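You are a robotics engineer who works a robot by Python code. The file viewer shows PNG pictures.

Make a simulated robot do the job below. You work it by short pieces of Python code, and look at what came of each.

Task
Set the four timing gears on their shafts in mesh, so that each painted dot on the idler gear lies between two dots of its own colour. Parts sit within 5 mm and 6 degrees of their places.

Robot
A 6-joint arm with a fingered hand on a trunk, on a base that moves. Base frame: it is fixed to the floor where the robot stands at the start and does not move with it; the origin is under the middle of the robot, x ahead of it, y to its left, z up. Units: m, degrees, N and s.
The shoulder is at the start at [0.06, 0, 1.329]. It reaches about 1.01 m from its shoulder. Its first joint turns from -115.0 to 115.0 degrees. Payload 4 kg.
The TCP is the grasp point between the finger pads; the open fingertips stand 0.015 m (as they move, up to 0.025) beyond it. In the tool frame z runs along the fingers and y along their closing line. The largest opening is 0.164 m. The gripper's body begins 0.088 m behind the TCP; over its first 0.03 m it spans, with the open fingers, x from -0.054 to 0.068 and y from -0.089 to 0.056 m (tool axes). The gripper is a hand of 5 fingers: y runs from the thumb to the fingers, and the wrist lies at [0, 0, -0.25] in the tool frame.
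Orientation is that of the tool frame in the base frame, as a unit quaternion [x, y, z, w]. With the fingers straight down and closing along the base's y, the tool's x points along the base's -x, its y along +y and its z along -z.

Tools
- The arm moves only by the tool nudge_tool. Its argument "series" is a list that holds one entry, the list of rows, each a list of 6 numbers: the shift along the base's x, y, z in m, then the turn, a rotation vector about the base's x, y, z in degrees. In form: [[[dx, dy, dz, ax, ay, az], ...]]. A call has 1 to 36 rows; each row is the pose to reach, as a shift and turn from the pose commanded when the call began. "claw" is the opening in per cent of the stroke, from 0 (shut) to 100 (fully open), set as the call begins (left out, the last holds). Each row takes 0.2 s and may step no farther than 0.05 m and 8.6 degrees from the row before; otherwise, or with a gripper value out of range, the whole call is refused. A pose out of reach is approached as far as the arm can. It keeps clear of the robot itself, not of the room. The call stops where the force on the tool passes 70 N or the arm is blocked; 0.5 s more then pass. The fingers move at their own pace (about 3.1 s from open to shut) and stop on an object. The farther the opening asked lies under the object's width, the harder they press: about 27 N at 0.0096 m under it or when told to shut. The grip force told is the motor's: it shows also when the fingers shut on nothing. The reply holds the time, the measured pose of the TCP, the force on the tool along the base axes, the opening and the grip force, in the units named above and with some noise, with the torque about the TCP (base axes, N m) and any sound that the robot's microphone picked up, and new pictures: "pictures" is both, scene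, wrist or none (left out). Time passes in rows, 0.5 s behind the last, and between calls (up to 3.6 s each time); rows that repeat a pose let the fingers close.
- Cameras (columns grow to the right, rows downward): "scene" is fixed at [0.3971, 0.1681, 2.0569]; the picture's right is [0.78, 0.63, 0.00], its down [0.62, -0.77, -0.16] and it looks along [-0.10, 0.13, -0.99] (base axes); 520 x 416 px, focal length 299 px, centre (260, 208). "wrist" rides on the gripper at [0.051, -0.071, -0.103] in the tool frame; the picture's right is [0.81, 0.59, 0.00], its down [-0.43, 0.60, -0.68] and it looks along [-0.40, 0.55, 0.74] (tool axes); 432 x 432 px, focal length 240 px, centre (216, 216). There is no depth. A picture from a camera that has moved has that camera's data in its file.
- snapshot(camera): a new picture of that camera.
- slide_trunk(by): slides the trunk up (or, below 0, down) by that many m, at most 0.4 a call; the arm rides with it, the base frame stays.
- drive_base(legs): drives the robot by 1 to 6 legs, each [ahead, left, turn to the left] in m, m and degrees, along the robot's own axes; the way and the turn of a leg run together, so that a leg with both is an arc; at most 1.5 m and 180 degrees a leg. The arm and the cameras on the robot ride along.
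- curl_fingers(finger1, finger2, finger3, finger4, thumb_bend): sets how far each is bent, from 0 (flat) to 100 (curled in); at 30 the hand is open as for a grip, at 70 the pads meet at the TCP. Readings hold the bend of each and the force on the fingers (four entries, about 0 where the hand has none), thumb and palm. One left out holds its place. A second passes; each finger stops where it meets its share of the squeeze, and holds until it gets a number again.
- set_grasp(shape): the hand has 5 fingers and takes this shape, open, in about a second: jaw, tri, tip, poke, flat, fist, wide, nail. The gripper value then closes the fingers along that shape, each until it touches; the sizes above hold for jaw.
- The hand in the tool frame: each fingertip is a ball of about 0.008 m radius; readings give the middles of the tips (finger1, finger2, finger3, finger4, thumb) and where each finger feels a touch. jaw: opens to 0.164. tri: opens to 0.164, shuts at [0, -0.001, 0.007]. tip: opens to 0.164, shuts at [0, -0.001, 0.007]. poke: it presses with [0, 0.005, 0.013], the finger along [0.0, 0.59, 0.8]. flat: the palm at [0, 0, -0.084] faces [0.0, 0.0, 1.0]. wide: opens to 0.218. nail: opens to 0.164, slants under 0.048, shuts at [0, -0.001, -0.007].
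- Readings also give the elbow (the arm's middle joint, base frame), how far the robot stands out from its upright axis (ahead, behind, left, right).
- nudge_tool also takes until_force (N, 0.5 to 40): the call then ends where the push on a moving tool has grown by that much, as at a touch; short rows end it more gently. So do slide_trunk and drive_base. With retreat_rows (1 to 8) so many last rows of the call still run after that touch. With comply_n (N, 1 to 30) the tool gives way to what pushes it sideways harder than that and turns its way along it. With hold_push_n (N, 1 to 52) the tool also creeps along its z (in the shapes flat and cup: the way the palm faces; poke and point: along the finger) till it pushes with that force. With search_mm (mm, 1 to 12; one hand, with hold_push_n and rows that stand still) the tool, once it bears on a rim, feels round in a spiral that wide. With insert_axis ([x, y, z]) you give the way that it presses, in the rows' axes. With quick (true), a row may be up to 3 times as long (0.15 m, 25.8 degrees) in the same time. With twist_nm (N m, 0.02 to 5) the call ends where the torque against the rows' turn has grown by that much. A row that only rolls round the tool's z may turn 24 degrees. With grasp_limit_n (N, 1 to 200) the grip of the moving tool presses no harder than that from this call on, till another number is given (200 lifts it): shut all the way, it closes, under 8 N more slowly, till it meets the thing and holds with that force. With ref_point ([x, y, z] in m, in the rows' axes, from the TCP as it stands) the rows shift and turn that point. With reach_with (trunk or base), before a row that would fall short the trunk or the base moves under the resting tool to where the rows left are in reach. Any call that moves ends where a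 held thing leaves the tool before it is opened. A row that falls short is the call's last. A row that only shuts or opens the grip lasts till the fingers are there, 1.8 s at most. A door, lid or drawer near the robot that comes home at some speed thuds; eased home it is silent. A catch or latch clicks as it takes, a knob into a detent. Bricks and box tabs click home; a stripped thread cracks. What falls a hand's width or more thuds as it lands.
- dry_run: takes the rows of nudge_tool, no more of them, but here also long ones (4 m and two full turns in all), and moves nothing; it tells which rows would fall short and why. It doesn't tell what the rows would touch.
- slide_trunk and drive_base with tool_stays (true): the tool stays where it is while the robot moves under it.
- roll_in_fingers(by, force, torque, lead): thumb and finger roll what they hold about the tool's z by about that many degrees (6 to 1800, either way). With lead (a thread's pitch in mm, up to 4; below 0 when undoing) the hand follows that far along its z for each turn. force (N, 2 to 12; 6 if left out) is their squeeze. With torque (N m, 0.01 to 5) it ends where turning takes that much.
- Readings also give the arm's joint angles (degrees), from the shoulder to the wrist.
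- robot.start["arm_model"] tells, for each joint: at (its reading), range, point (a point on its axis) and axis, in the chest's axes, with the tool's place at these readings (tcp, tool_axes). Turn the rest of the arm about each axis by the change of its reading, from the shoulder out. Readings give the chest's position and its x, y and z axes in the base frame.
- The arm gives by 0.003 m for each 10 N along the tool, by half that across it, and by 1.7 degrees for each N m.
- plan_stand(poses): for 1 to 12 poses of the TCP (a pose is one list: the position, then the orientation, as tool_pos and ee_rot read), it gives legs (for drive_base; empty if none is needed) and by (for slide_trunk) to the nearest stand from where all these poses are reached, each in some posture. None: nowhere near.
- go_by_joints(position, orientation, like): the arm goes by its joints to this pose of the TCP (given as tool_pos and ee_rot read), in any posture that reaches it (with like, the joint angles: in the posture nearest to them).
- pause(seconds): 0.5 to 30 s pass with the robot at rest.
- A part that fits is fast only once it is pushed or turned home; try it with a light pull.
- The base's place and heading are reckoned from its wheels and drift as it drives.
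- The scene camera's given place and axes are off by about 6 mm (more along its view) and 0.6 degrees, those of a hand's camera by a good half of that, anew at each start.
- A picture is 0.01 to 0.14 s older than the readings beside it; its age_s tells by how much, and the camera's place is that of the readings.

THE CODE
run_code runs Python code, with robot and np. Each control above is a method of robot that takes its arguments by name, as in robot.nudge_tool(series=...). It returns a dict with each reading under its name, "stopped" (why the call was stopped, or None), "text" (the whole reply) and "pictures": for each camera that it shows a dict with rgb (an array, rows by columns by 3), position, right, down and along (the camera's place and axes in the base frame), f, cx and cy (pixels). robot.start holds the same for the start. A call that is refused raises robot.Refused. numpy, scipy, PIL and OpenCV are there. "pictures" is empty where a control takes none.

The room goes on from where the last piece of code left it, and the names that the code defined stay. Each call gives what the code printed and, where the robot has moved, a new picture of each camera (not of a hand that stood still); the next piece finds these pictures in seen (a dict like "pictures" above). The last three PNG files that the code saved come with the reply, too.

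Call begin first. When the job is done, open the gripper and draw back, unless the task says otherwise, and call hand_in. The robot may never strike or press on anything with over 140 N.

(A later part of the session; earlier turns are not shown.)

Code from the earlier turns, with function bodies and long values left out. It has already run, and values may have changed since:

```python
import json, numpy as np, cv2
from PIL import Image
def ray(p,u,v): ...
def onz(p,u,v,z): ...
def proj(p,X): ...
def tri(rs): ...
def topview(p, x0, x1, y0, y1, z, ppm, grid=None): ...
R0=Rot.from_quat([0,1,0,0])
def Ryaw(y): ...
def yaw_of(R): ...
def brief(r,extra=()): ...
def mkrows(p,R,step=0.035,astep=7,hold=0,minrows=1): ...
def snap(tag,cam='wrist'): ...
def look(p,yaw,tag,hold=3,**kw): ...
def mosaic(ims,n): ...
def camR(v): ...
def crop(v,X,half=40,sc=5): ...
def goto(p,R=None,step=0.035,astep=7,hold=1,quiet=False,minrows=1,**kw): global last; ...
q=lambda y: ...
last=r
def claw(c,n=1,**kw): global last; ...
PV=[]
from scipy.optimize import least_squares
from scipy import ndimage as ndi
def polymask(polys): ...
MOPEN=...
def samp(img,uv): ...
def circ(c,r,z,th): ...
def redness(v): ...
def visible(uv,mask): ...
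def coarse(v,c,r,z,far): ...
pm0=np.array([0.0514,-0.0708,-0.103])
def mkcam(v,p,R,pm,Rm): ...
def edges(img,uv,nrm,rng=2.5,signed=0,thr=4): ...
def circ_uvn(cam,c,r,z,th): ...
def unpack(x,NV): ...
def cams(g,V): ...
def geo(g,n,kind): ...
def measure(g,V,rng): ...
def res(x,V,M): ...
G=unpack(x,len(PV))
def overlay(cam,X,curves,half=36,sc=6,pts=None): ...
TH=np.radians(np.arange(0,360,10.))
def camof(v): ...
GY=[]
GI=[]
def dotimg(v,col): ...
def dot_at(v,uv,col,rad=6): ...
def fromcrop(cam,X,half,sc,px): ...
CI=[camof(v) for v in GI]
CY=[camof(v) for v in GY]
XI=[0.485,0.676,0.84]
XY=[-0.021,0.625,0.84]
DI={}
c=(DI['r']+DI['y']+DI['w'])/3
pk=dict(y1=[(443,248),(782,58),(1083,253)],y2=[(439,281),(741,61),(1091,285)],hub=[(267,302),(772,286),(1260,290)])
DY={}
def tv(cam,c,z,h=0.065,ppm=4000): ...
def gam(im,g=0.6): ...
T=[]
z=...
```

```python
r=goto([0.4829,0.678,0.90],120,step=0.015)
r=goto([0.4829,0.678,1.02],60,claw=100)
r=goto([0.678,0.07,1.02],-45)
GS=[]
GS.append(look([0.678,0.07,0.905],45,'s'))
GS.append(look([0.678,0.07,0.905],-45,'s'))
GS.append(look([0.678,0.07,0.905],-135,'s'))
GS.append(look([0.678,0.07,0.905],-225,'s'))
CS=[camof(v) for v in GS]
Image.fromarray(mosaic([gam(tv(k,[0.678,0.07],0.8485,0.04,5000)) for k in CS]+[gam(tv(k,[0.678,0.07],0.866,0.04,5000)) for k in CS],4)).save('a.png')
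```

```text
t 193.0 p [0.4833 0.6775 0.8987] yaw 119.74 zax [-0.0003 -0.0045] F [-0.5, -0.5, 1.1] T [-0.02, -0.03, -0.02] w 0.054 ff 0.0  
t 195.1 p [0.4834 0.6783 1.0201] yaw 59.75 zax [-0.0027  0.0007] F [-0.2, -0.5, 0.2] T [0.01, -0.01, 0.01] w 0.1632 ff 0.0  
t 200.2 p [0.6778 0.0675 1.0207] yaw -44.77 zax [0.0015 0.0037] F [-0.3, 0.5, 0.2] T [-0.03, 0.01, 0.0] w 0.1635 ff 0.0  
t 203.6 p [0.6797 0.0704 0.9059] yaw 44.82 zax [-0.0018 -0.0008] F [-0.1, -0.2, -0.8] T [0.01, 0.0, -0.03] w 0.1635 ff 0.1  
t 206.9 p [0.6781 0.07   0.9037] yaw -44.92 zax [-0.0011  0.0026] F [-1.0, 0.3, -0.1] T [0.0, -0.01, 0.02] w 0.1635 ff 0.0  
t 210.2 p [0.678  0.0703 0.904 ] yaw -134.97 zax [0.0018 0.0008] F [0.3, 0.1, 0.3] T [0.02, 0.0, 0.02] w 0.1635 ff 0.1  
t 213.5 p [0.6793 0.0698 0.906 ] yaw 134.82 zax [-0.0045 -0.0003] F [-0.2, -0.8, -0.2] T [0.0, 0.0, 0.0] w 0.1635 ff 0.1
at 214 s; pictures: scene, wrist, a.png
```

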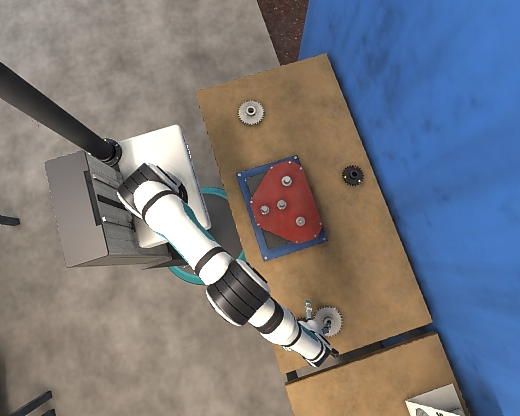

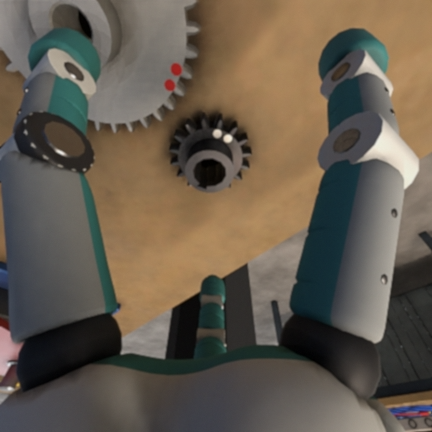

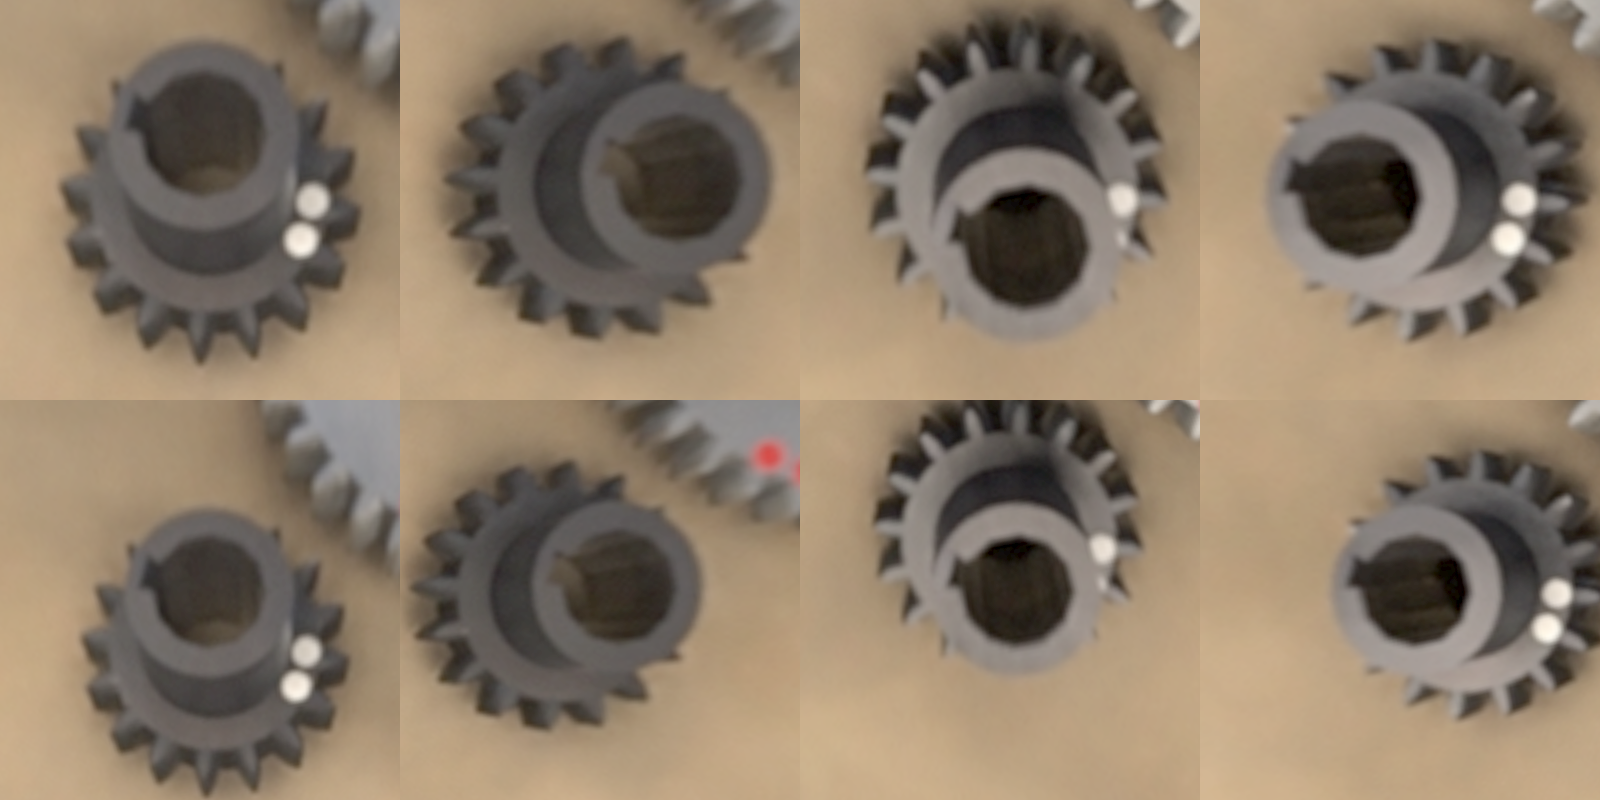

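```python
def tvxy(c,h,ppm,px): return np.array([c[0]-h+(px[0]+.5)/ppm,c[1]+h-(px[1]+.5)/ppm])
def ang(d): return np.degrees(np.arctan2(d[1],d[0]))
def fit_circle(cam,c,r,z,ths=None,rng=2.5,mask=None,fixr=False,gray=False,thr=2.5,it=3):
    img=ndi.gaussian_filter(cam['rgb'].astype(float),(0.5,0.5,0))
    th=np.radians(np.arange(0,360,6.) if ths is None else np.array(ths,float)); c=np.array(c[:2],float)
    for k in range(it):
        uv,nr=circ_uvn(cam,c,r,z,th); e,ok,b=edges(img,uv,nr,rng if k==0 else min(rng,2),0,thr)
        if mask is not None: ok&=visible(uv,mask)
        P=np.array([onz(cam,*u,z)[:2] for u in e[ok]])
        f=lambda q:(np.linalg.norm(P-q[:2]*1e-3,axis=1)*1e3-(r*1e3 if fixr else q[2]))
        so=least_squares(f,np.r_[c,r]*1e3,loss='cauchy',f_scale=0.2); c=so.x[:2]*1e-3
        if not fixr: r=so.x[2]*1e-3
    return c,r,np.median(np.abs(so.fun)),ok.sum()
def tooth_phase(cam,c,z,N,r0,r1,a0=0,a1=360):
    g=cam['rgb'].astype(float).mean(2)
    th=np.radians(np.arange(a0,a1,0.5)); prof=np.mean([samp(g,proj(cam,circ(c,r,z,th))) for r in np.linspace(r0,r1,4)],0)
    prof=prof-ndi.uniform_filter1d(prof,int(720/N),mode='nearest'); w=np.hanning(len(th)) if a1-a0<360 else 1
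    h=(w*prof*np.exp(1j*N*th)).sum(); return np.degrees(np.angle(h))/N,abs(h)/len(th)
hub0=[(209,191),(217,187),(216,188),(217,189)]
for i,k in enumerate(CS):
    c0=tvxy([0.678,0.07],0.04,5000,hub0[i]); o=fit_circle(k,c0,0.017,0.866); print(i,o)
    if i in(0,3):
        ds=[(312,201),(300,240)] if i==0 else [(319,200),(308,239)]
        D=[onz(k,*dot_at(k,proj(k,[*tvxy([0.678,0.07],0.04,5000,d),0.8485]),'w',4.5),0.8487)[:2] for d in ds]
        print('  dots',[(np.linalg.norm(d-o[0]),ang(d-o[0])) for d in D],ang(D[0]-D[1])-90)
    a=ang(k['position'][:2]-o[0]); print('  phase',tooth_phase(k,o[0],0.8485,16,0.0245,0.0265,a-70,a+70))
# key on the shaft
C=cams(G,PV)
ims=[]
for i in [4,5,6,7,9]:
    ims.append(topview(C[i],G['c']['S'][0]-0.02,G['c']['S'][0]+0.02+1e-9,G['c']['S'][1]-0.02,G['c']['S'][1]+0.02+1e-9,0.914,10000)[:399,:399])
Image.fromarray(mosaic(ims,3)).save('a.png')
print({n:(ang(G['c'][n]-G['c']['I']),np.linalg.norm(G['c'][n]-G['c']['I'])) for n in 'YSR'})
```

```text
0 (array([0.6799, 0.0715]), np.float64(0.01690616760724935), np.float64(0.08722800947033349), np.int64(56))
  dots [(np.float64(0.020855042736089607), np.float64(-5.517775553715082)), (np.float64(0.02092476708824255), np.float64(-28.122541372332133))] -16.34175068128043
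  phase (np.float64(-5.083497222978675), np.float64(3.4215043807876553))
1 (array([0.6816, 0.0727]), np.float64(0.017064044614070597), np.float64(0.06726487020494787), np.int64(60))
  phase (np.float64(-4.0201702426452055), np.float64(3.566268235331178))
2 (array([0.6814, 0.072 ]), np.float64(0.0172196631035582), np.float64(0.07903610236128245), np.int64(54))
  phase (np.float64(-5.255227690706464), np.float64(7.032323562847234))
3 (array([0.6812, 0.0719]), np.float64(0.01700747711050897), np.float64(0.10537957719641255), np.int64(56))
  dots [(np.float64(0.021123084641711053), np.float64(-5.220822335519239)), (np.float64(0.021081694938371316), np.float64(-27.696110924341614))] -16.741265528886515
  phase (np.float64(-6.0801955797624885), np.float64(7.0823994244329915))
{'Y': (np.float64(117.1443983964308), np.float64(0.09799938815214147)), 'S': (np.float64(-123.00780378129758), np.float64(0.07004729992217155)), 'R': (np.float64(-3.0178803856342578), np.float64(0.09814330947031034))}
at 214 s; pictures: a.png
```

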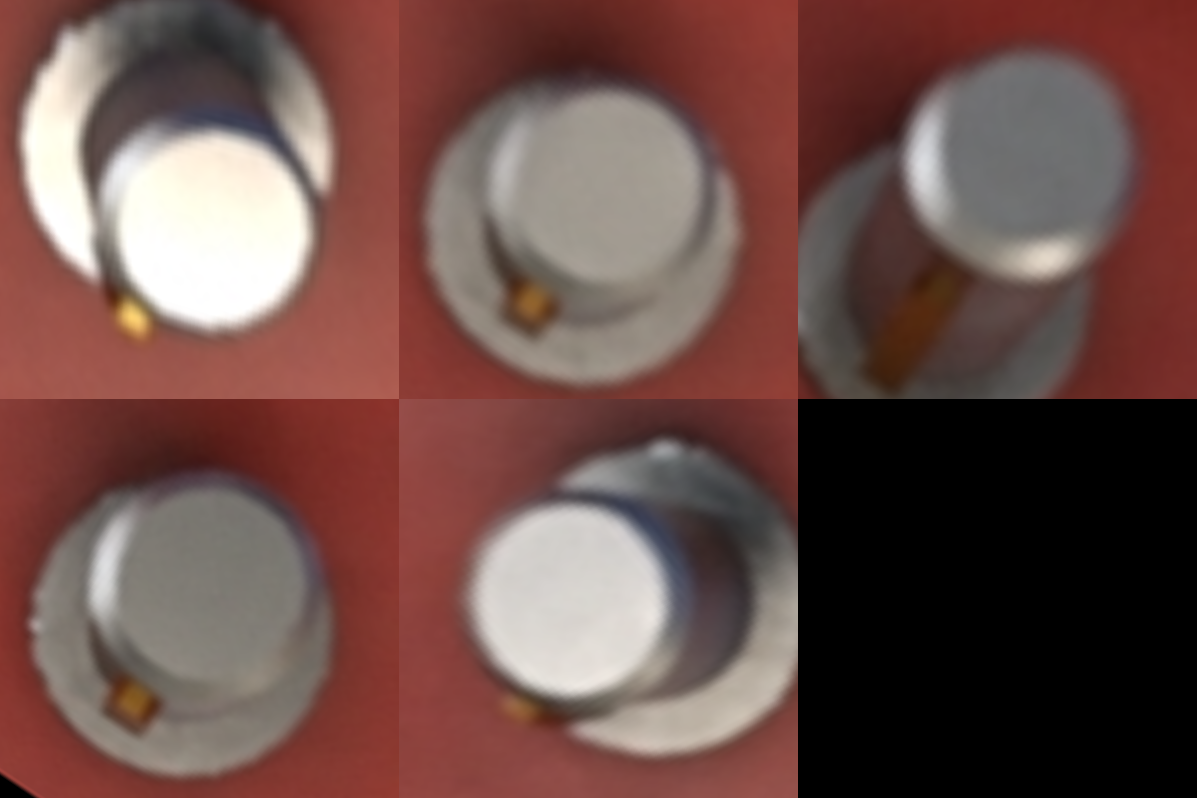

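```python
cS=np.array([0.6810,0.0720]); ZF=0.8485; ZG=ZF+0.021
r=goto([*cS,0.905],-70.4,claw=31)
v=look([*cS,0.885],-70.4,'pre',step=0.01)
k=camof(v); print(fit_circle(k,cS,0.017,0.866))
v=look([*cS,ZG],-70.4,'pre2',step=0.005)
k2=camof(v); print(fit_circle(k2,cS,0.017,0.866),last['finger forces'])
Image.fromarray(mosaic([gam(tv(q_,cS,0.866,0.04,6000)) for q_ in (k,k2)],2)).save('a.png')
```

```text
t 218.5 p [0.6826 0.0712 0.9047] yaw -70.21 zax [-0.0028 -0.0005] F [0.6, -0.3, 0.2] T [0.03, 0.0, 0.0] w 0.0508 ff 0.1  
t 219.8 p [0.6805 0.0711 0.8843] yaw -70.46 zax [-0.0023 -0.0033] F [0.2, 0.4, -0.1] T [0.02, 0.04, -0.03] w 0.0508 ff 0.1  
(array([0.6828, 0.0725]), np.float64(0.017166879644676777), np.float64(0.07059213814767418), np.int64(60))
t 221.3 p [0.6814 0.0711 0.869 ] yaw -70.46 zax [-0.0028 -0.0005] F [1.0, 0.4, -0.2] T [-0.01, 0.0, -0.02] w 0.0508 ff 0.2  
(array([0.6838, 0.0727]), np.float64(0.0173366399645688), np.float64(0.08064498009339438), np.int64(60)) [0.0, 0.0, 0.0, 0.0, 0.0, 0.1]
at 221 s; pictures: scene, wrist, a.png
```

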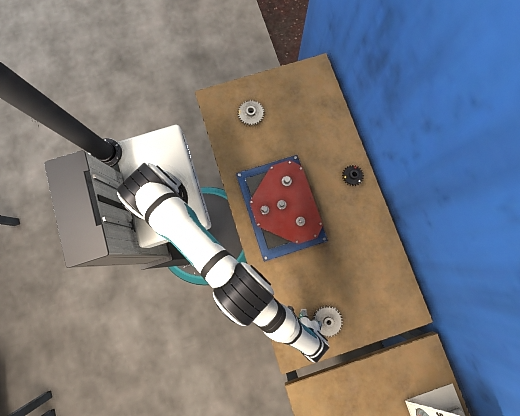

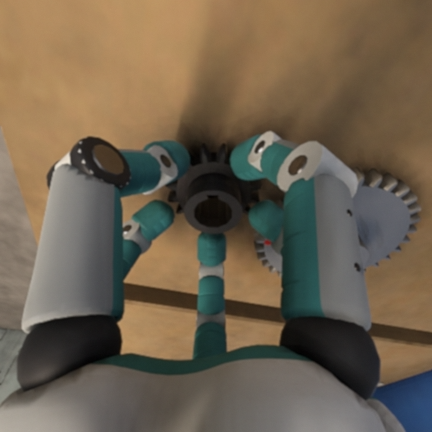

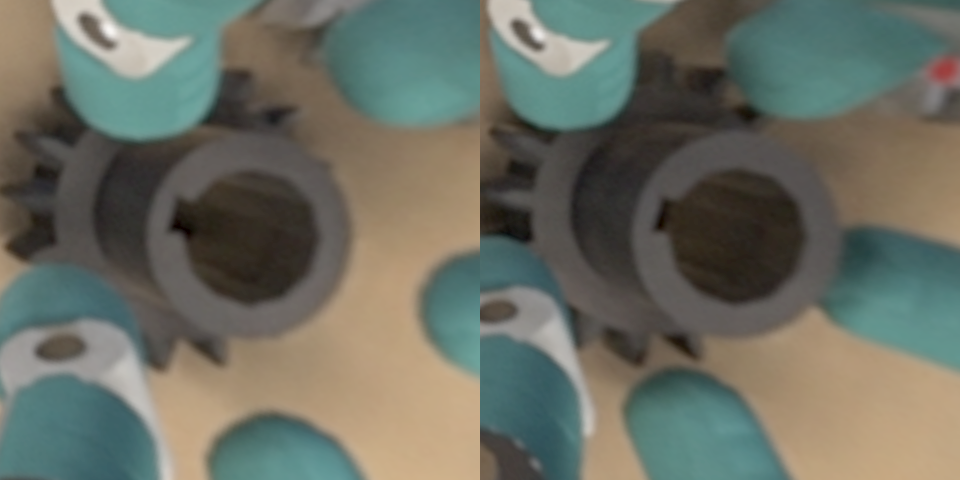

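```python
r=claw(0,10,pictures='wrist'); brief(r,('finger forces','fingertips','mean force'))
a=r['pictures']['wrist']['rgb']
v=look([*cS,ZG+0.03],-70.4,'held',step=0.008); brief(last,('finger forces','fingertips','mean force'))
Image.fromarray(np.hstack([a[100:280,120:300],v['rgb'][100:280,120:300]])).resize((1440,720),Image.BICUBIC).save('a.png')
```

```text
t 224.5 p [0.6806 0.0722 0.8672] yaw -70.46 zax [-0.0028 -0.0005] F [0.3, -0.2, 0.1] T [-0.02, 0.0, -0.02] w 0.0294 ff 27.1  
   finger forces [24.4, 25.9, 24.7, 24.0, 24.4, 0.0]
   fingertips [[0.0199, -0.0069, 0.0066], [0.0139, 0.0183, 0.0065], [-0.014, 0.018, 0.0063], [-0.0204, -0.0057, 0.0052], [0.0, -0.0201, 0.0047]]
   mean force [-0.01, 0.13, 0.17]
t 226.0 p [0.6806 0.0726 0.8996] yaw -70.46 zax [-0.0028 -0.0005] F [0.0, -0.3, -2.7] T [-0.03, 0.01, -0.01] w 0.0295 ff 27.0  
t 226.0 p [0.6806 0.0726 0.8996] yaw -70.46 zax [-0.0028 -0.0005] F [0.0, -0.3, -2.7] T [-0.03, 0.01, -0.01] w 0.0295 ff 27.0  
   finger forces [24.3, 26.1, 25.5, 24.2, 23.9, 0.1]
   fingertips [[0.0219, -0.0068, 0.006], [0.0132, 0.019, 0.0064], [-0.0136, 0.0179, 0.0052], [-0.0204, -0.0057, 0.0052], [0.0, -0.0201, 0.0047]]
   mean force [0.13, -0.23, -2.36]
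at 226 s; pictures: scene, wrist, a.png
```

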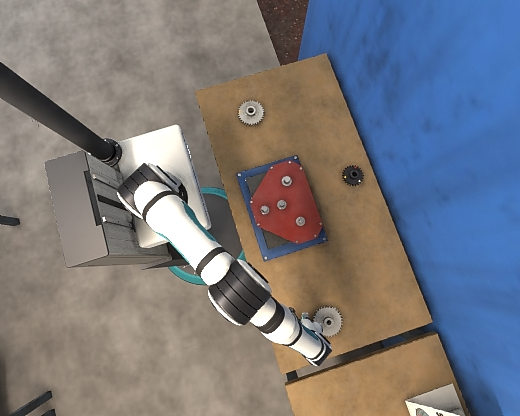

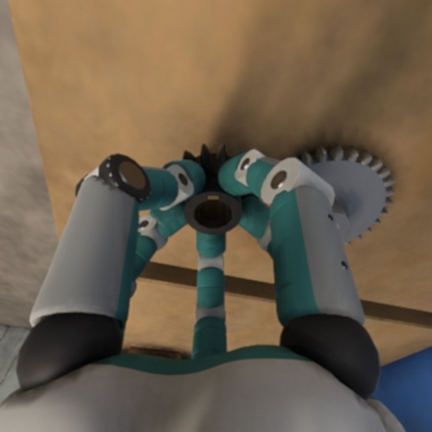

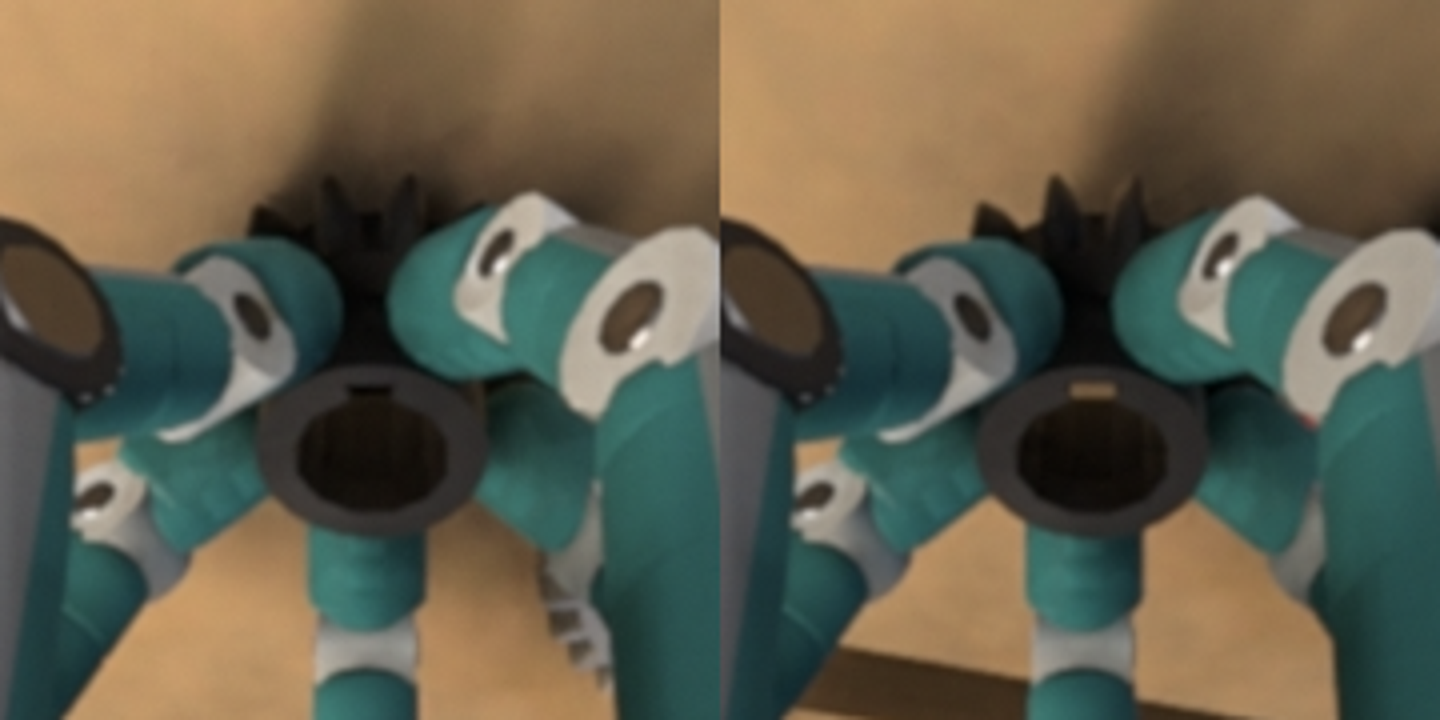

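```python
def toolcam(v): return mkcam(v,np.zeros(3),R0,G['pm'],G['Rm'])   # tool at origin, yaw 0
def inhand(v,rh,z0=-0.002,c0=(0,0),ths=None):
    k=toolcam(v); c=np.array(c0,float); z=z0
    for it in range(3):
        c,r,e,n=fit_circle(k,c,rh,z,ths=ths,rng=4 if it==0 else 2)
        o=k['position']; sc=rh/r
        c=o[:2]+(c-o[:2])*sc; z=o[2]+(z-o[2])*sc
    return c,z,e,n
ch,zh,e,n=inhand(v,0.017,c0=(0.001,0.0)); print(ch,zh,e,n)
k=toolcam(v)
print('phase',tooth_phase(k,ch,zh-0.0175,16,0.0245,0.028,234-25,234+25))
im1=gam(tv(k,ch,zh,0.04,8000)); im2=gam(tv(k,ch,zh-0.0175,0.04,8000))
for im in (im1,im2):
    for a in [234,234-11.25,234+11.25]:
        cv2.line(im,(320,320),(int(320+300*np.cos(np.radians(a))),int(320-300*np.sin(np.radians(a)))),(0,255,0),1)
    cv2.circle(im,(320,320),136,(255,0,0),1)
Image.fromarray(np.hstack([im1,im2])).save('a.png')
r=goto([0.66,0.09,1.0],-60)
dS=np.array([np.cos(np.radians(57)),np.sin(np.radians(57))])
r=goto([*(G['c']['S']+0.045*dS),1.0],3)
vS=look([*(G['c']['S']+0.045*dS),0.972],3,'hovS',step=0.01)
```

```text
[-0.0002  0.0019] -0.001410222518851395 0.11166331626764503 52
phase (np.float64(8.886664939003403), np.float64(1.0076791442512942))
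t 227.2 p [0.6619 0.0921 0.9983] yaw -60.26 zax [0.0003 0.0045] F [-0.5, -0.2, -2.0] T [0.0, -0.01, -0.04] w 0.0297 ff 27.1  
t 230.8 p [0.3183 0.3626 1.0014] yaw 3.21 zax [-0.006  -0.0002] F [-0.7, -0.3, -2.0] T [-0.02, 0.0, 0.0] w 0.0297 ff 26.6  
t 232.1 p [0.3186 0.3619 0.9741] yaw 3.21 zax [-0.0059 -0.0022] F [-0.4, 0.1, -2.7] T [0.02, -0.02, 0.05] w 0.0297 ff 26.9
at 232 s; pictures: scene, wrist, a.png
```

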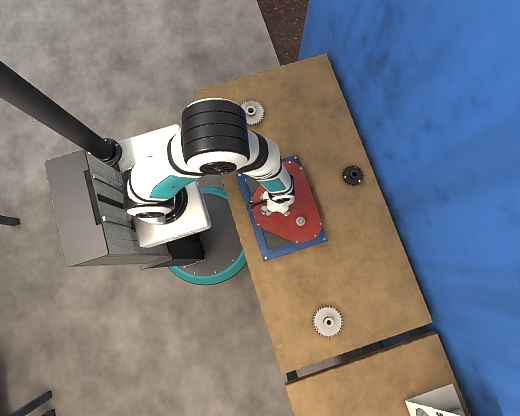

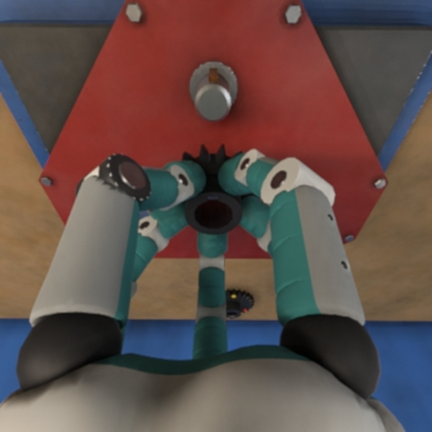

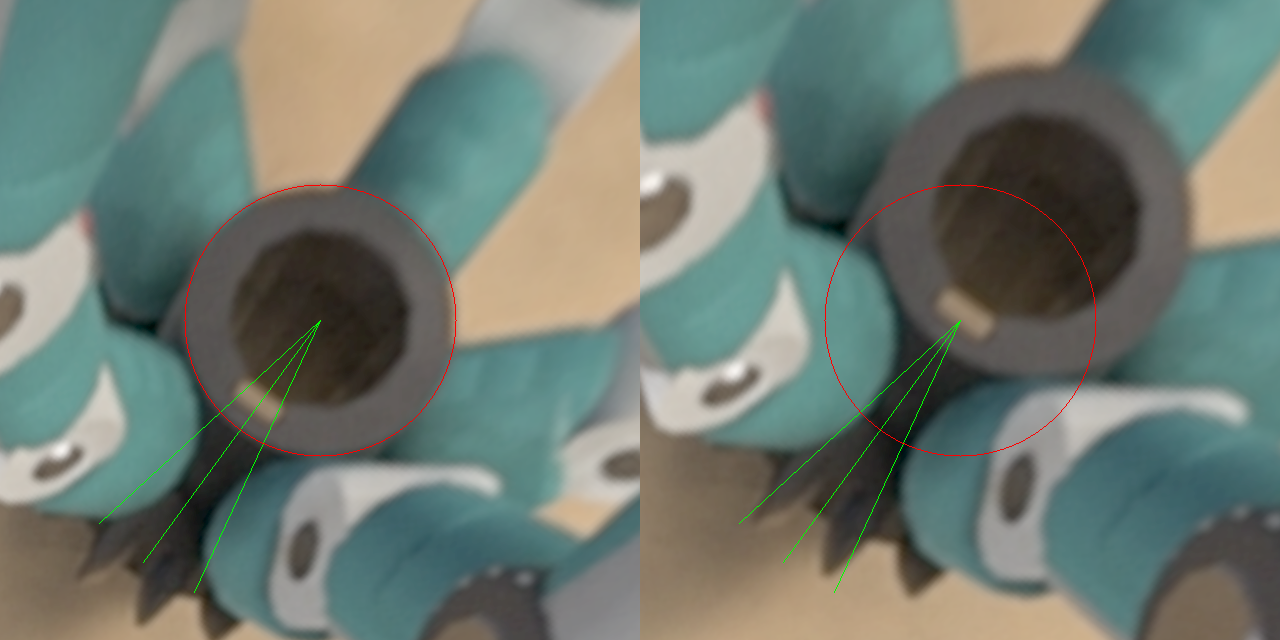

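```python
MSHUT=polymask([[(0,432),(0,200),(70,160),(105,148),(170,150),(180,140),(245,140),(300,150),(345,180),(432,200),(432,432)]])
def locate(v,mask,ns,d0=(0,0,0)):
    # real tool position minus commanded, in the plate's frame
    d=np.array(d0,float)
    red=ndi.gaussian_filter(redness(v),0.5)
    for rng in [5,3,2]:
        cam=mkcam(v,v['cmdp']+d*1e-3,G['Rb']*v['cmdR'],G['pm'],G['Rm']); M=[]
        for n in ns:
            c=G['c'][n]; a=np.arctan2(*(c-cam['position'][:2])[::-1])
            for kind,ths in [('t',np.arange(-60,61,6)),('c',np.r_[np.arange(55,86,6),np.arange(-85,-54,6)]),('p',np.arange(100,261,6))]:
                th=a+np.radians(ths); uv,nr=circ_uvn(cam,*geo(G,n,kind),th)
                e,ok,b=edges(red,uv,nr,rng,1,6); ok&=visible(uv,mask)
                if kind=='t':
                    Q=np.array([onz(cam,*u,G['zc'])[:2] for u in uv]); ok&=np.linalg.norm(Q-c,axis=1)>G['rc'][n]+0.002
                if kind=='c':
                    Q=np.array([onz(cam,*u,G['zt'][n])[:2] for u in uv]); ok&=np.linalg.norm(Q-c,axis=1)>G['rt'][n]+0.003
                if ok.sum(): M.append((n,kind,th[ok],e[ok],nr[ok]))
        def f(q):
            cam=mkcam(v,v['cmdp']+q*1e-3,G['Rb']*v['cmdR'],G['pm'],G['Rm'])
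            return np.concatenate([((proj(cam,circ(*geo(G,n,kind),th))-e)*nr).sum(1)/0.5 for n,kind,th,e,nr in M]+[(q-d0)/[2,2,1.2]])
        so=least_squares(f,d,loss='soft_l1'); d=so.x
    return d,np.median(np.abs(so.fun))*0.5,len(so.fun),mkcam(v,v['cmdp']+d*1e-3,G['Rb']*v['cmdR'],G['pm'],G['Rm'])
d,e,n,cam=locate(vS,MSHUT,['S']); print(d,e,n, vS['tool_pos']-vS['cmdp'], vS['position']-(vS['cmdp']+vS['cmdR'].apply(pm0)))
print(inhand(vS,0.017,c0=ch))
v2=look([*(G['c']['S']+0.035*dS),0.965],3,'hovS2',step=0.01)
d2,e,n,cam2=locate(v2,MSHUT,['S']); print(d2,e,n, v2['tool_pos']-v2['cmdp'], v2['position']-(v2['cmdp']+v2['cmdR'].apply(pm0)))
print(inhand(v2,0.017,c0=ch))
Image.fromarray(mosaic([overlay(c_,[*G['c']['S'],0.905],[circ(*geo(G,'S',k),TH) for k in 'tc'],45,6) for c_ in (cam,cam2)],2)).save('a.png')
```

```text
[-0.0122 -1.1673  3.6607] 0.12685068965275384 59 [ 0.0003 -0.0012  0.0021] [ 0.0003 -0.0003  0.0021]
(array([-0.0003,  0.0023]), np.float64(-0.0014138694237682548), np.float64(0.07121729912276464), np.int64(54))
t 233.2 p [0.3133 0.353  0.9668] yaw 3.21 zax [-0.0059 -0.0022] F [-0.4, 0.8, -1.4] T [-0.01, -0.04, -0.03] w 0.0297 ff 27.3  
[-0.3208 -1.6446  3.0378] 0.24417150728503123 49 [ 0.0005 -0.0017  0.0018] [ 0.0008 -0.0006  0.0024]
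(array([-0.0002,  0.0024]), np.float64(-0.001559514366320236), np.float64(0.10012303361811803), np.int64(54))
at 233 s; pictures: scene, wrist, a.png
```

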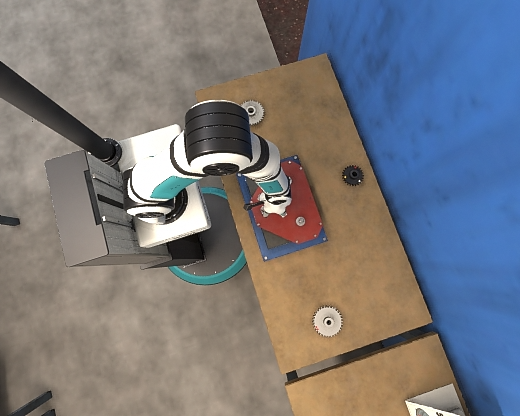

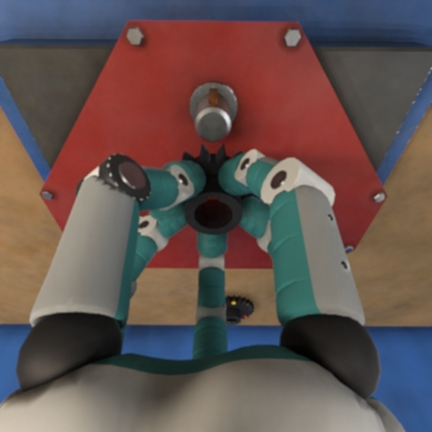

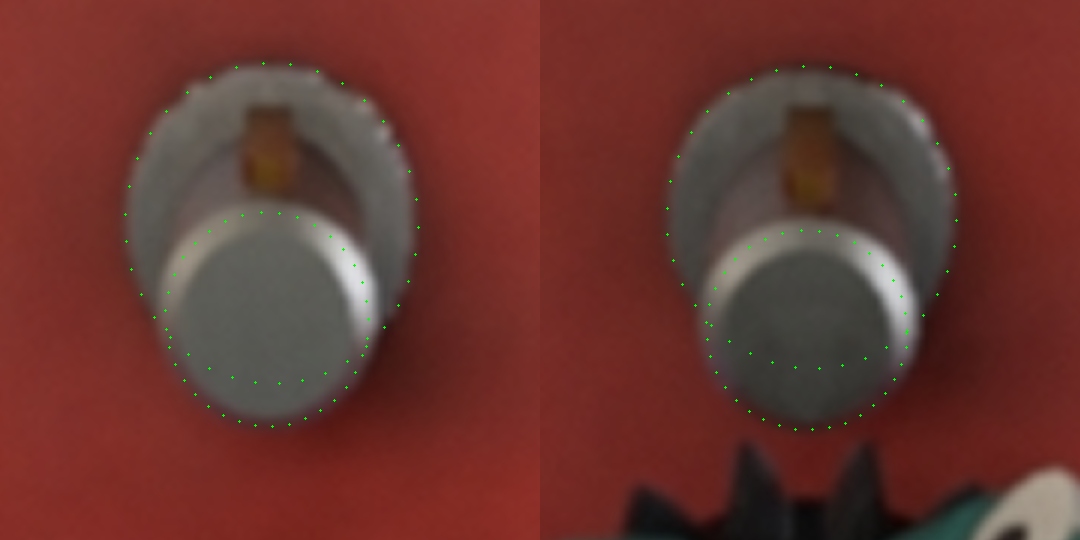

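```python
def descend(xy,yaw,z0,z1,dz=0.0015,flim=6,slim=8,F0=None):
    out=[]
    for z in np.arange(z0,z1-1e-6,-dz):
        r=goto([*xy,z],yaw,hold=2,quiet=True)
        F=np.array(r.get('mean force',r['wrist_force']))
        print('%.4f'%z,r['tool_pos'],F,r['torque'],r['width'],r['stopped'] or '',[l for l in r['text'].split('\n') if 'sound' in l or 'heard' in l])
        out.append((z,F))
        if r['stopped'] or F[2]>flim or np.hypot(F[0],F[1])>slim: break
    return out
xyS=np.array([0.2943,0.3245])
v=look([*xyS,0.965],3,'overS',step=0.01); print(last['joint angles'])
o=descend(xyS,3,0.959,0.935)
```

```text
t 234.7 p [0.2948 0.3252 0.9652] yaw 3.21 zax [-0.006  -0.0002] F [0.2, -0.2, -2.2] T [0.04, -0.02, 0.02] w 0.0297 ff 26.6  
[13.7, 29.2, 0.0, 143.0, 0.8, 7.9, -50.6]
0.9590 [0.2954, 0.325, 0.9598] [-0.19  0.18 -2.37] [0.0, -0.02, 0.02] 0.0297  []
0.9575 [0.2951, 0.323, 0.9584] [ 0.12  0.22 -2.39] [-0.01, -0.03, 0.02] 0.0297  []
0.9560 [0.2945, 0.3233, 0.9564] [ 0.13  0.23 -1.98] [-0.01, 0.04, 0.01] 0.0297  []
0.9545 [0.2961, 0.3243, 0.954] [-0.01  0.29 -1.76] [-0.04, 0.03, 0.01] 0.0296  []
0.9530 [0.2961, 0.324, 0.9533] [ 0.45 -0.29 -2.43] [0.0, -0.01, -0.02] 0.0291  []
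0.9515 [0.2952, 0.3244, 0.9515] [-0.41 -0.38 -1.73] [-0.02, 0.01, -0.01] 0.0291  []
0.9500 [0.2957, 0.3243, 0.9514] [-1.64 -0.36 -1.93] [-0.02, 0.02, 0.01] 0.0291  []
0.9485 [0.2952, 0.3245, 0.9495] [-1.89 -0.8  -1.93] [-0.01, 0.05, 0.01] 0.0291  []
0.9470 [0.2953, 0.3245, 0.948] [-1.41  1.67 -1.87] [-0.03, 0.02, -0.02] 0.0291  []
0.9455 [0.2956, 0.3236, 0.9454] [-0.46  0.49 -2.66] [-0.02, 0.0, 0.01] 0.0291  []
0.9440 [0.2932, 0.3235, 0.9443] [ 0.06 -0.06 -2.18] [0.0, -0.04, 0.0] 0.0291  []
0.9425 [0.295, 0.3243, 0.9429] [-1.62 -0.38 -2.19] [0.01, 0.01, 0.0] 0.0291  []
0.9410 [0.2958, 0.3247, 0.9417] [-0.5  -1.73 -1.86] [0.0, -0.03, 0.02] 0.0291  []
0.9395 [0.2953, 0.3243, 0.9395] [-1.97 -0.78 -1.87] [0.02, 0.03, 0.02] 0.0298  []
0.9380 [0.2942, 0.3241, 0.9379] [-1.87 -1.29 -1.68] [0.0, 0.02, 0.02] 0.0298  []
0.9365 [0.2944, 0.3238, 0.9376] [-2.43 -0.47 -1.56] [-0.02, 0.05, 0.03] 0.0298  []
0.9350 [0.2959, 0.3247, 0.935] [-1.46  0.95 -1.75] [0.06, 0.02, 0.02] 0.0298  []
at 247 s; pictures: scene, wrist
```

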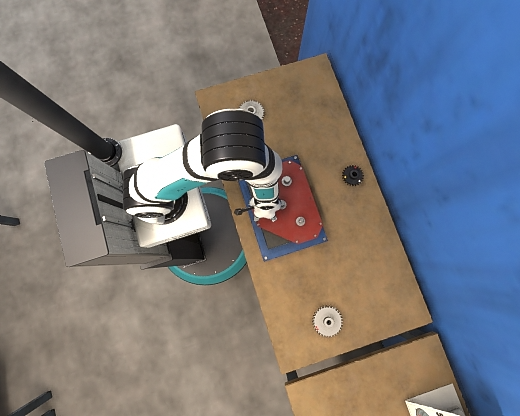

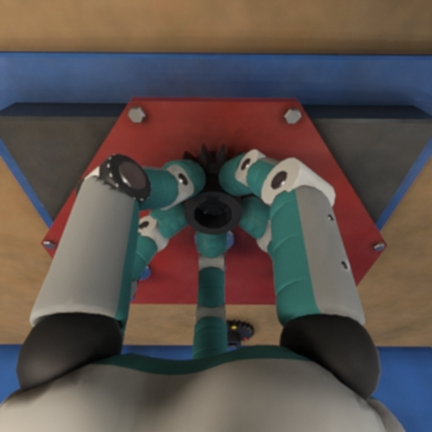

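```python
xyS=np.array([0.2939,0.3243])
o=descend(xyS,3,0.9335,0.915,flim=3)
v=snap('seatS'); Image.fromarray(gam(v['rgb'][100:280,120:300])).resize((900,900),Image.BICUBIC).save('a.png')
```

```text
0.9335 [0.2944, 0.3236, 0.9332] [ 0.09 -0.4  -2.28] [-0.03, -0.01, 0.01] 0.0298  []
0.9320 [0.2947, 0.3248, 0.9331] [ 0.14 -0.35 -2.78] [-0.01, 0.02, 0.01] 0.0298  []
0.9305 [0.2948, 0.3243, 0.9309] [-0.91 -0.78 -1.99] [-0.04, 0.03, 0.0] 0.0298  []
0.9290 [0.2945, 0.3247, 0.9296] [-0.6  -1.15 -2.12] [0.02, 0.0, -0.03] 0.0298  []
0.9275 [0.295, 0.3238, 0.9272] [ 0.36 -0.53 -2.32] [0.03, 0.05, -0.01] 0.0298  []
0.9260 [0.2953, 0.3241, 0.9274] [-1.18  1.01 -2.49] [0.04, 0.01, 0.01] 0.0298  []
0.9245 [0.2946, 0.3238, 0.9254] [-0.26  0.15 -2.21] [0.02, 0.02, 0.01] 0.0298  []
0.9230 [0.2949, 0.3249, 0.9229] [-0.67 -0.6  -0.32] [-0.02, 0.0, -0.01] 0.0298  []
0.9215 [0.2949, 0.3249, 0.9229] [-0.87  1.56  2.29] [-0.01, 0.03, -0.02] 0.0293  []
0.9200 [0.295, 0.3249, 0.9227] [-2.46  1.59  8.69] [0.02, 0.05, 0.03] 0.0294  []
at 254 s; pictures: scene, wrist, a.png
```

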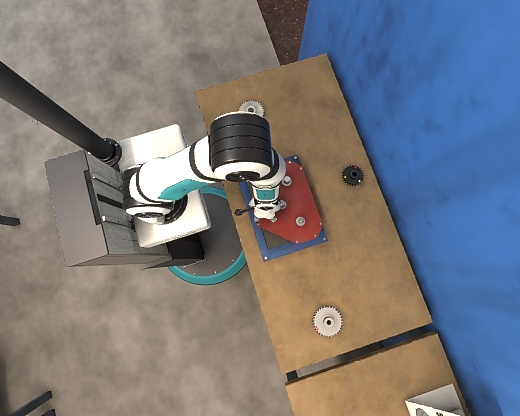

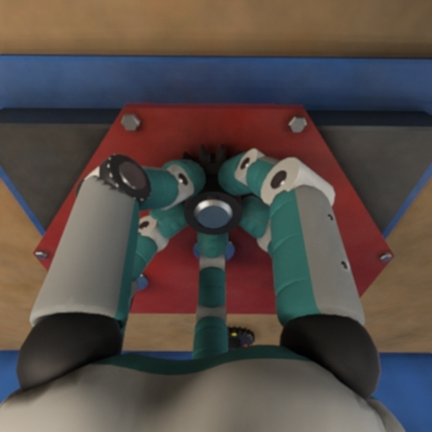

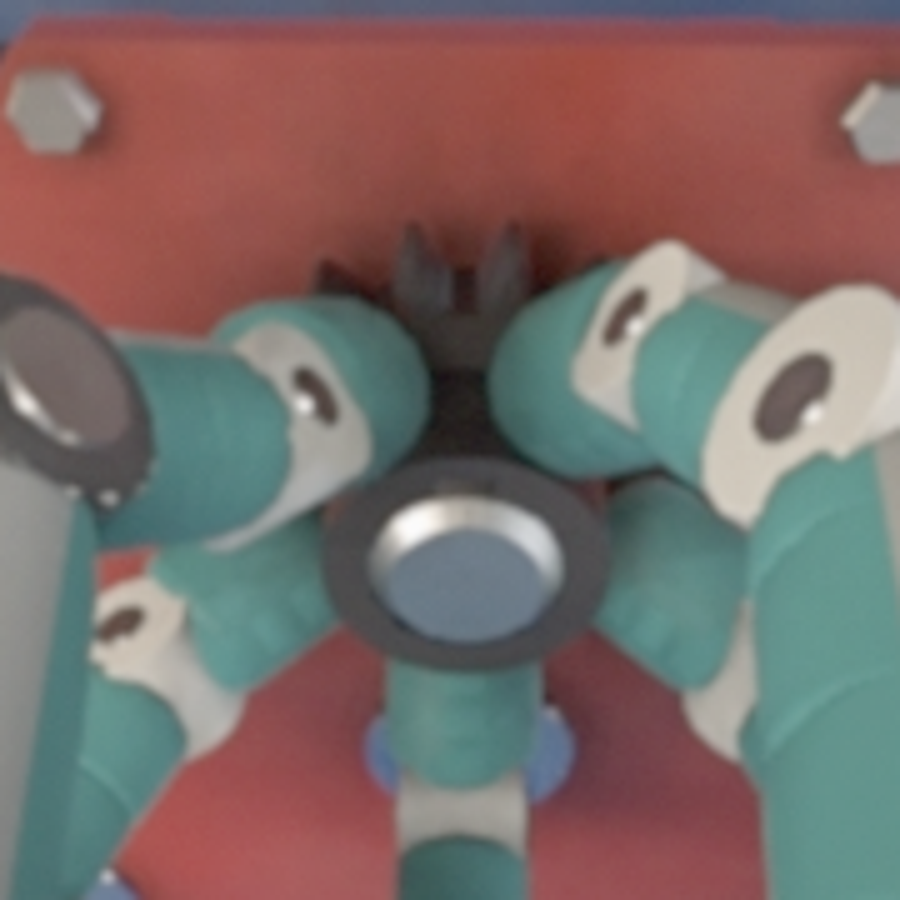

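```python
r=goto([*xyS,0.9225],3,hold=2)
r=claw(28,8); brief(r,('finger forces',))
r=goto([*xyS,0.975],3,step=0.01)
r=goto([0.315,0.357,0.985],3,claw=100,hold=8)
v1=look([0.305,0.342,0.975],-120,'S_on')
v2=look([0.305,0.342,0.975],-177,'S_on')
for v in (v1,v2):
    d,e,n,cam=locate(v,MOPEN,['I']); print(d,e,n); v['cal']=cam
Image.fromarray(mosaic([gam(tv(v['cal'],G['c']['S'],0.9045,0.04,8000)) for v in (v1,v2)],2)).save('a.png')
```

```text
t 254.7 p [0.2949 0.3246 0.9229] yaw 3.21 zax [-0.002  -0.0001] F [-0.7, 1.8, 0.2] T [0.04, 0.0, 0.0] w 0.0294 ff 27.1  
t 257.8 p [0.2953 0.3246 0.9235] yaw 3.21 zax [-0.0059 -0.0022] F [-1.2, 1.3, 3.6] T [0.07, 0.04, -0.01] w 0.0453 ff 0.2  
   finger forces [0.5, 2.5, 1.0, 0.0, 0.0, 0.0]
t 259.4 p [0.2953 0.3242 0.9754] yaw 3.21 zax [-0.004  -0.0001] F [-1.1, 0.4, 0.0] T [-0.03, 0.0, -0.01] w 0.0457 ff 0.2  
t 261.5 p [0.3169 0.3579 0.9837] yaw 3.21 zax [-0.004  -0.0001] F [0.1, -0.5, 0.3] T [0.02, -0.04, -0.01] w 0.1634 ff 0.0  
t 265.8 p [0.3068 0.3408 0.9753] yaw -120.00 zax [-0.0005 -0.0072] F [0.2, -0.3, 0.1] T [0.0, 0.0, 0.05] w 0.1641 ff 0.0  
t 268.3 p [0.3068 0.3419 0.9741] yaw -176.91 zax [-0.002  -0.0001] F [-0.3, -0.2, 0.0] T [0.02, -0.02, 0.0] w 0.1641 ff 0.1  
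[ 1.1144 -0.767  -0.1578] 0.1441163612622442 63
[ 0.7124 -0.2218 -1.6861] 0.1761062813391918 45
at 268 s; pictures: scene, wrist, a.png
```

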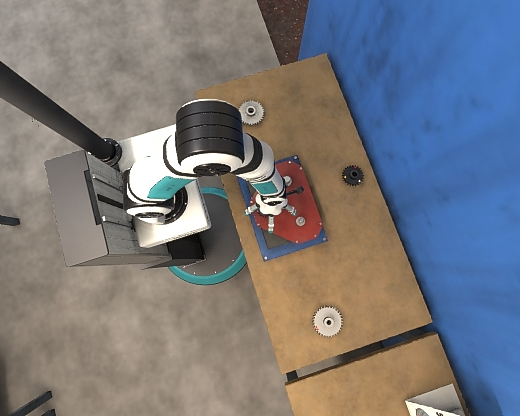

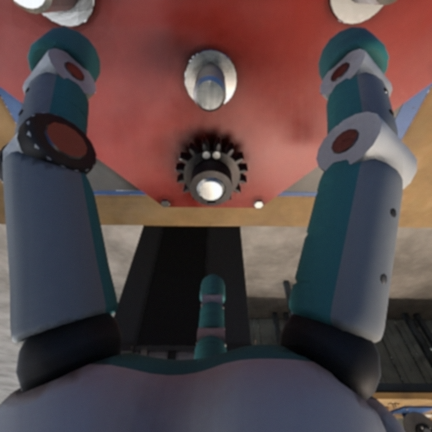

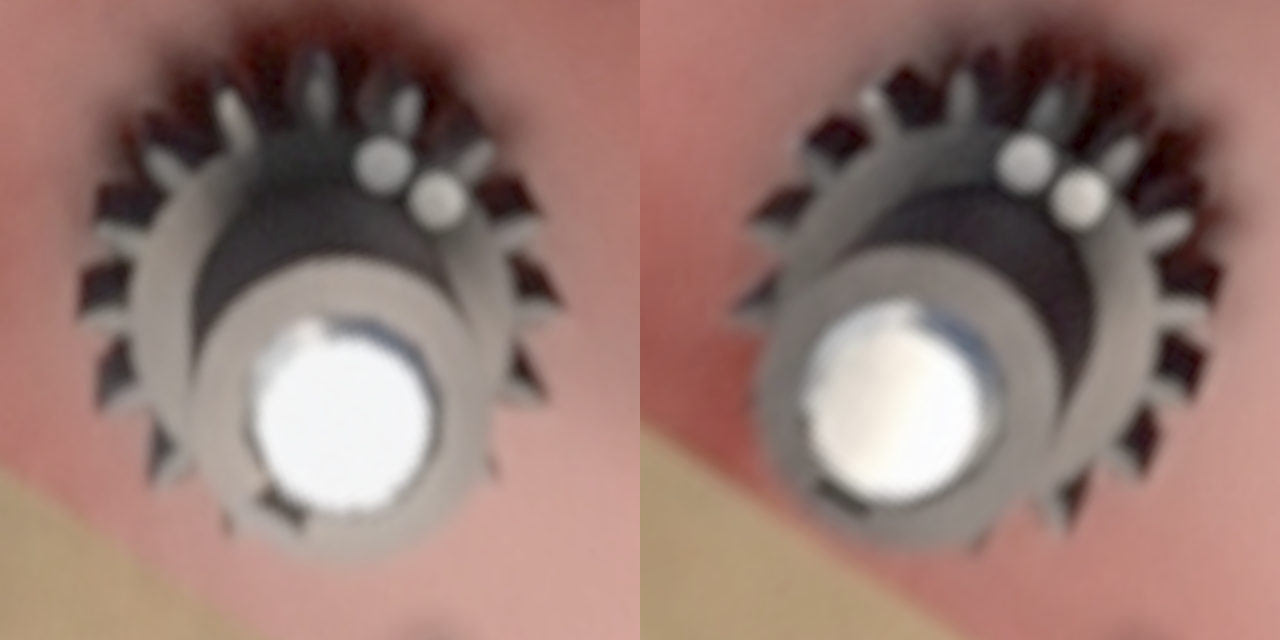

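```python
r=goto([0.34,0.40,1.0],-90)
r=goto([0.45,0.62,1.0],30)
cI=np.array([0.4829,0.678])
v=look([*cI,0.905],118.8,'preI'); k=camof(v)
def idler_dots(k,c,z,a0,which='wry'):
    D={}
    for col,da in zip('wry',[0,120,240]):
        if col not in which: continue
        a=np.radians(a0+da); uv=dot_at(k,proj(k,[c[0]+0.03485*np.cos(a),c[1]+0.03485*np.sin(a),z]),col,7.5)
        D[col]=onz(k,*uv,z)[:2]
    return D
D=idler_dots(k,cI,0.8488,-7.2); c=np.mean(list(D.values()),0); print(c,[(np.linalg.norm(d-c),ang(d-c)) for d in D.values()])
print(fit_circle(k,cI,0.018,0.866))
```

```text
t 271.4 p [0.3424 0.4    0.9991] yaw -90.00 zax [-0.0014  0.0014] F [0.1, 0.7, 0.1] T [-0.02, 0.01, -0.02] w 0.1641 ff 0.1  
t 275.9 p [0.4511 0.6211 0.998 ] yaw 29.66 zax [-0.0034 -0.003 ] F [-0.3, 1.2, 0.3] T [-0.01, -0.01, 0.03] w 0.1641 ff 0.1  
t 279.2 p [0.4831 0.6786 0.9057] yaw 118.76 zax [ 0.0052 -0.0031] F [0.0, 0.3, 0.3] T [-0.01, -0.03, 0.01] w 0.1641 ff 0.0  
[0.4826 0.6771] [(np.float64(0.03480456751545662), np.float64(-7.165122741022277)), (np.float64(0.03471002637851113), np.float64(112.57116529465122)), (np.float64(0.03489584333847011), np.float64(-127.4312311718766))]
(array([0.4825, 0.6773]), np.float64(0.018064982794953933), np.float64(0.07791039295410407), np.int64(60))
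at 279 s; pictures: scene, wrist
```

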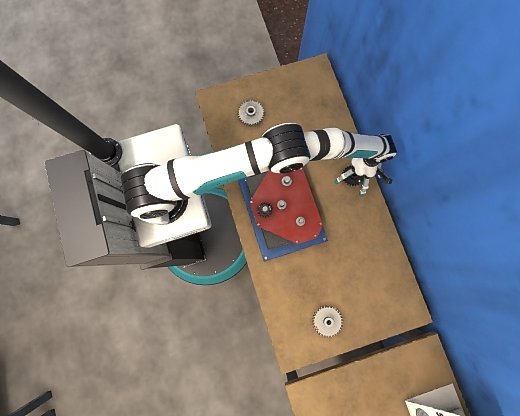

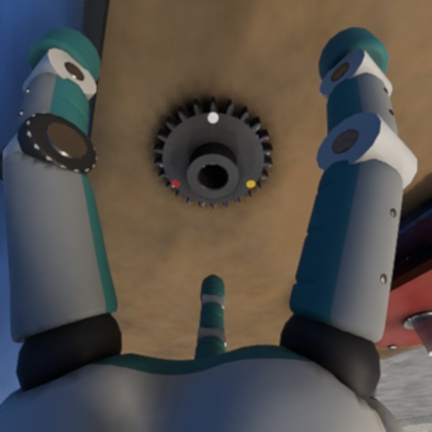

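```python
cI=np.array([0.4826,0.6773])
r=goto([*cI,0.895],118.8,claw=32,hold=11)
v=look([*cI,0.870],118.8,'preI2',step=0.005); print(last['finger forces'],inhand(v,0.018,-0.004))
r=claw(0,10); brief(r,('finger forces','fingertips','mean force'))
v=look([*cI,0.90],118.8,'heldI',step=0.008); brief(last,('finger forces','mean force'))
ch,zh,e,n=inhand(v,0.018,-0.004); print(ch,zh,e,n)
k=toolcam(v); D=idler_dots(k,ch,zh-0.0172,234,'w'); print(D,np.linalg.norm(D['w']-ch),ang(D['w']-ch)%360)
def guide(k,c,z,angs,rs,h=0.05,ppm=7000):
    im=gam(tv(k,c,z,h,ppm)).copy(); m=int(h*ppm)
    for a in angs: cv2.line(im,(m,m),(int(m+m*np.cos(np.radians(a))),int(m-m*np.sin(np.radians(a)))),(0,255,0),1)
    for r_ in rs: cv2.circle(im,(m,m),int(r_*ppm),(255,0,0),1)
    return im
Image.fromarray(np.hstack([guide(k,ch,zh,[],[0.018]),guide(k,ch,zh-0.0172,[219,234,249],[0.0376])])).save('a.png')
```

```text
t 282.1 p [0.4815 0.6786 0.8957] yaw 118.76 zax [ 0.0052 -0.0031] F [-0.4, -0.1, -0.4] T [-0.02, -0.02, 0.02] w 0.0515 ff 0.1  
t 284.0 p [0.4836 0.678  0.8714] yaw 118.76 zax [ 0.0052 -0.0031] F [-0.5, -0.1, 0.6] T [-0.02, 0.0, -0.01] w 0.0528 ff 0.1  
[0.1, 0.1, 0.0, 0.1, 0.0, 0.1] (array([-0.0003, -0.0006]), np.float64(-0.0037464526775878304), np.float64(0.07188716081749291), np.int64(57))
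t 287.8 p [0.4827 0.6766 0.8701] yaw 118.66 zax [ 0.0045 -0.0003] F [0.3, -0.9, -0.4] T [0.0, 0.02, -0.06] w 0.0311 ff 26.2  
   finger forces [23.7, 24.1, 22.8, 24.6, 26.1, 0.0]
   fingertips [[0.0216, -0.0059, 0.0068], [0.0133, 0.0184, 0.0056], [-0.0123, 0.0191, 0.0058], [-0.0215, -0.0072, 0.0063], [-0.0005, -0.0227, 0.006]]
   mean force [0.09, -0.23, 0.1]
t 290.0 p [0.4841 0.6767 0.9005] yaw 118.82 zax [ 0.0034 -0.002 ] F [-0.7, 0.5, -5.6] T [0.01, -0.01, -0.05] w 0.031 ff 27.4  
t 290.0 p [0.4841 0.6767 0.9005] yaw 118.82 zax [ 0.0034 -0.002 ] F [-0.7, 0.5, -5.6] T [0.01, -0.01, -0.05] w 0.031 ff 27.4  
   finger forces [23.9, 23.7, 23.5, 24.6, 26.3, 0.1]
   mean force [0.1, -0.09, -4.81]
[ 0.0002 -0.    ] -0.003723664581447808 0.2679069880770353 50
{'w': array([-0.0208, -0.0282])} 0.03512672541340033 233.3672750973555
at 290 s; pictures: scene, wrist, a.png
```

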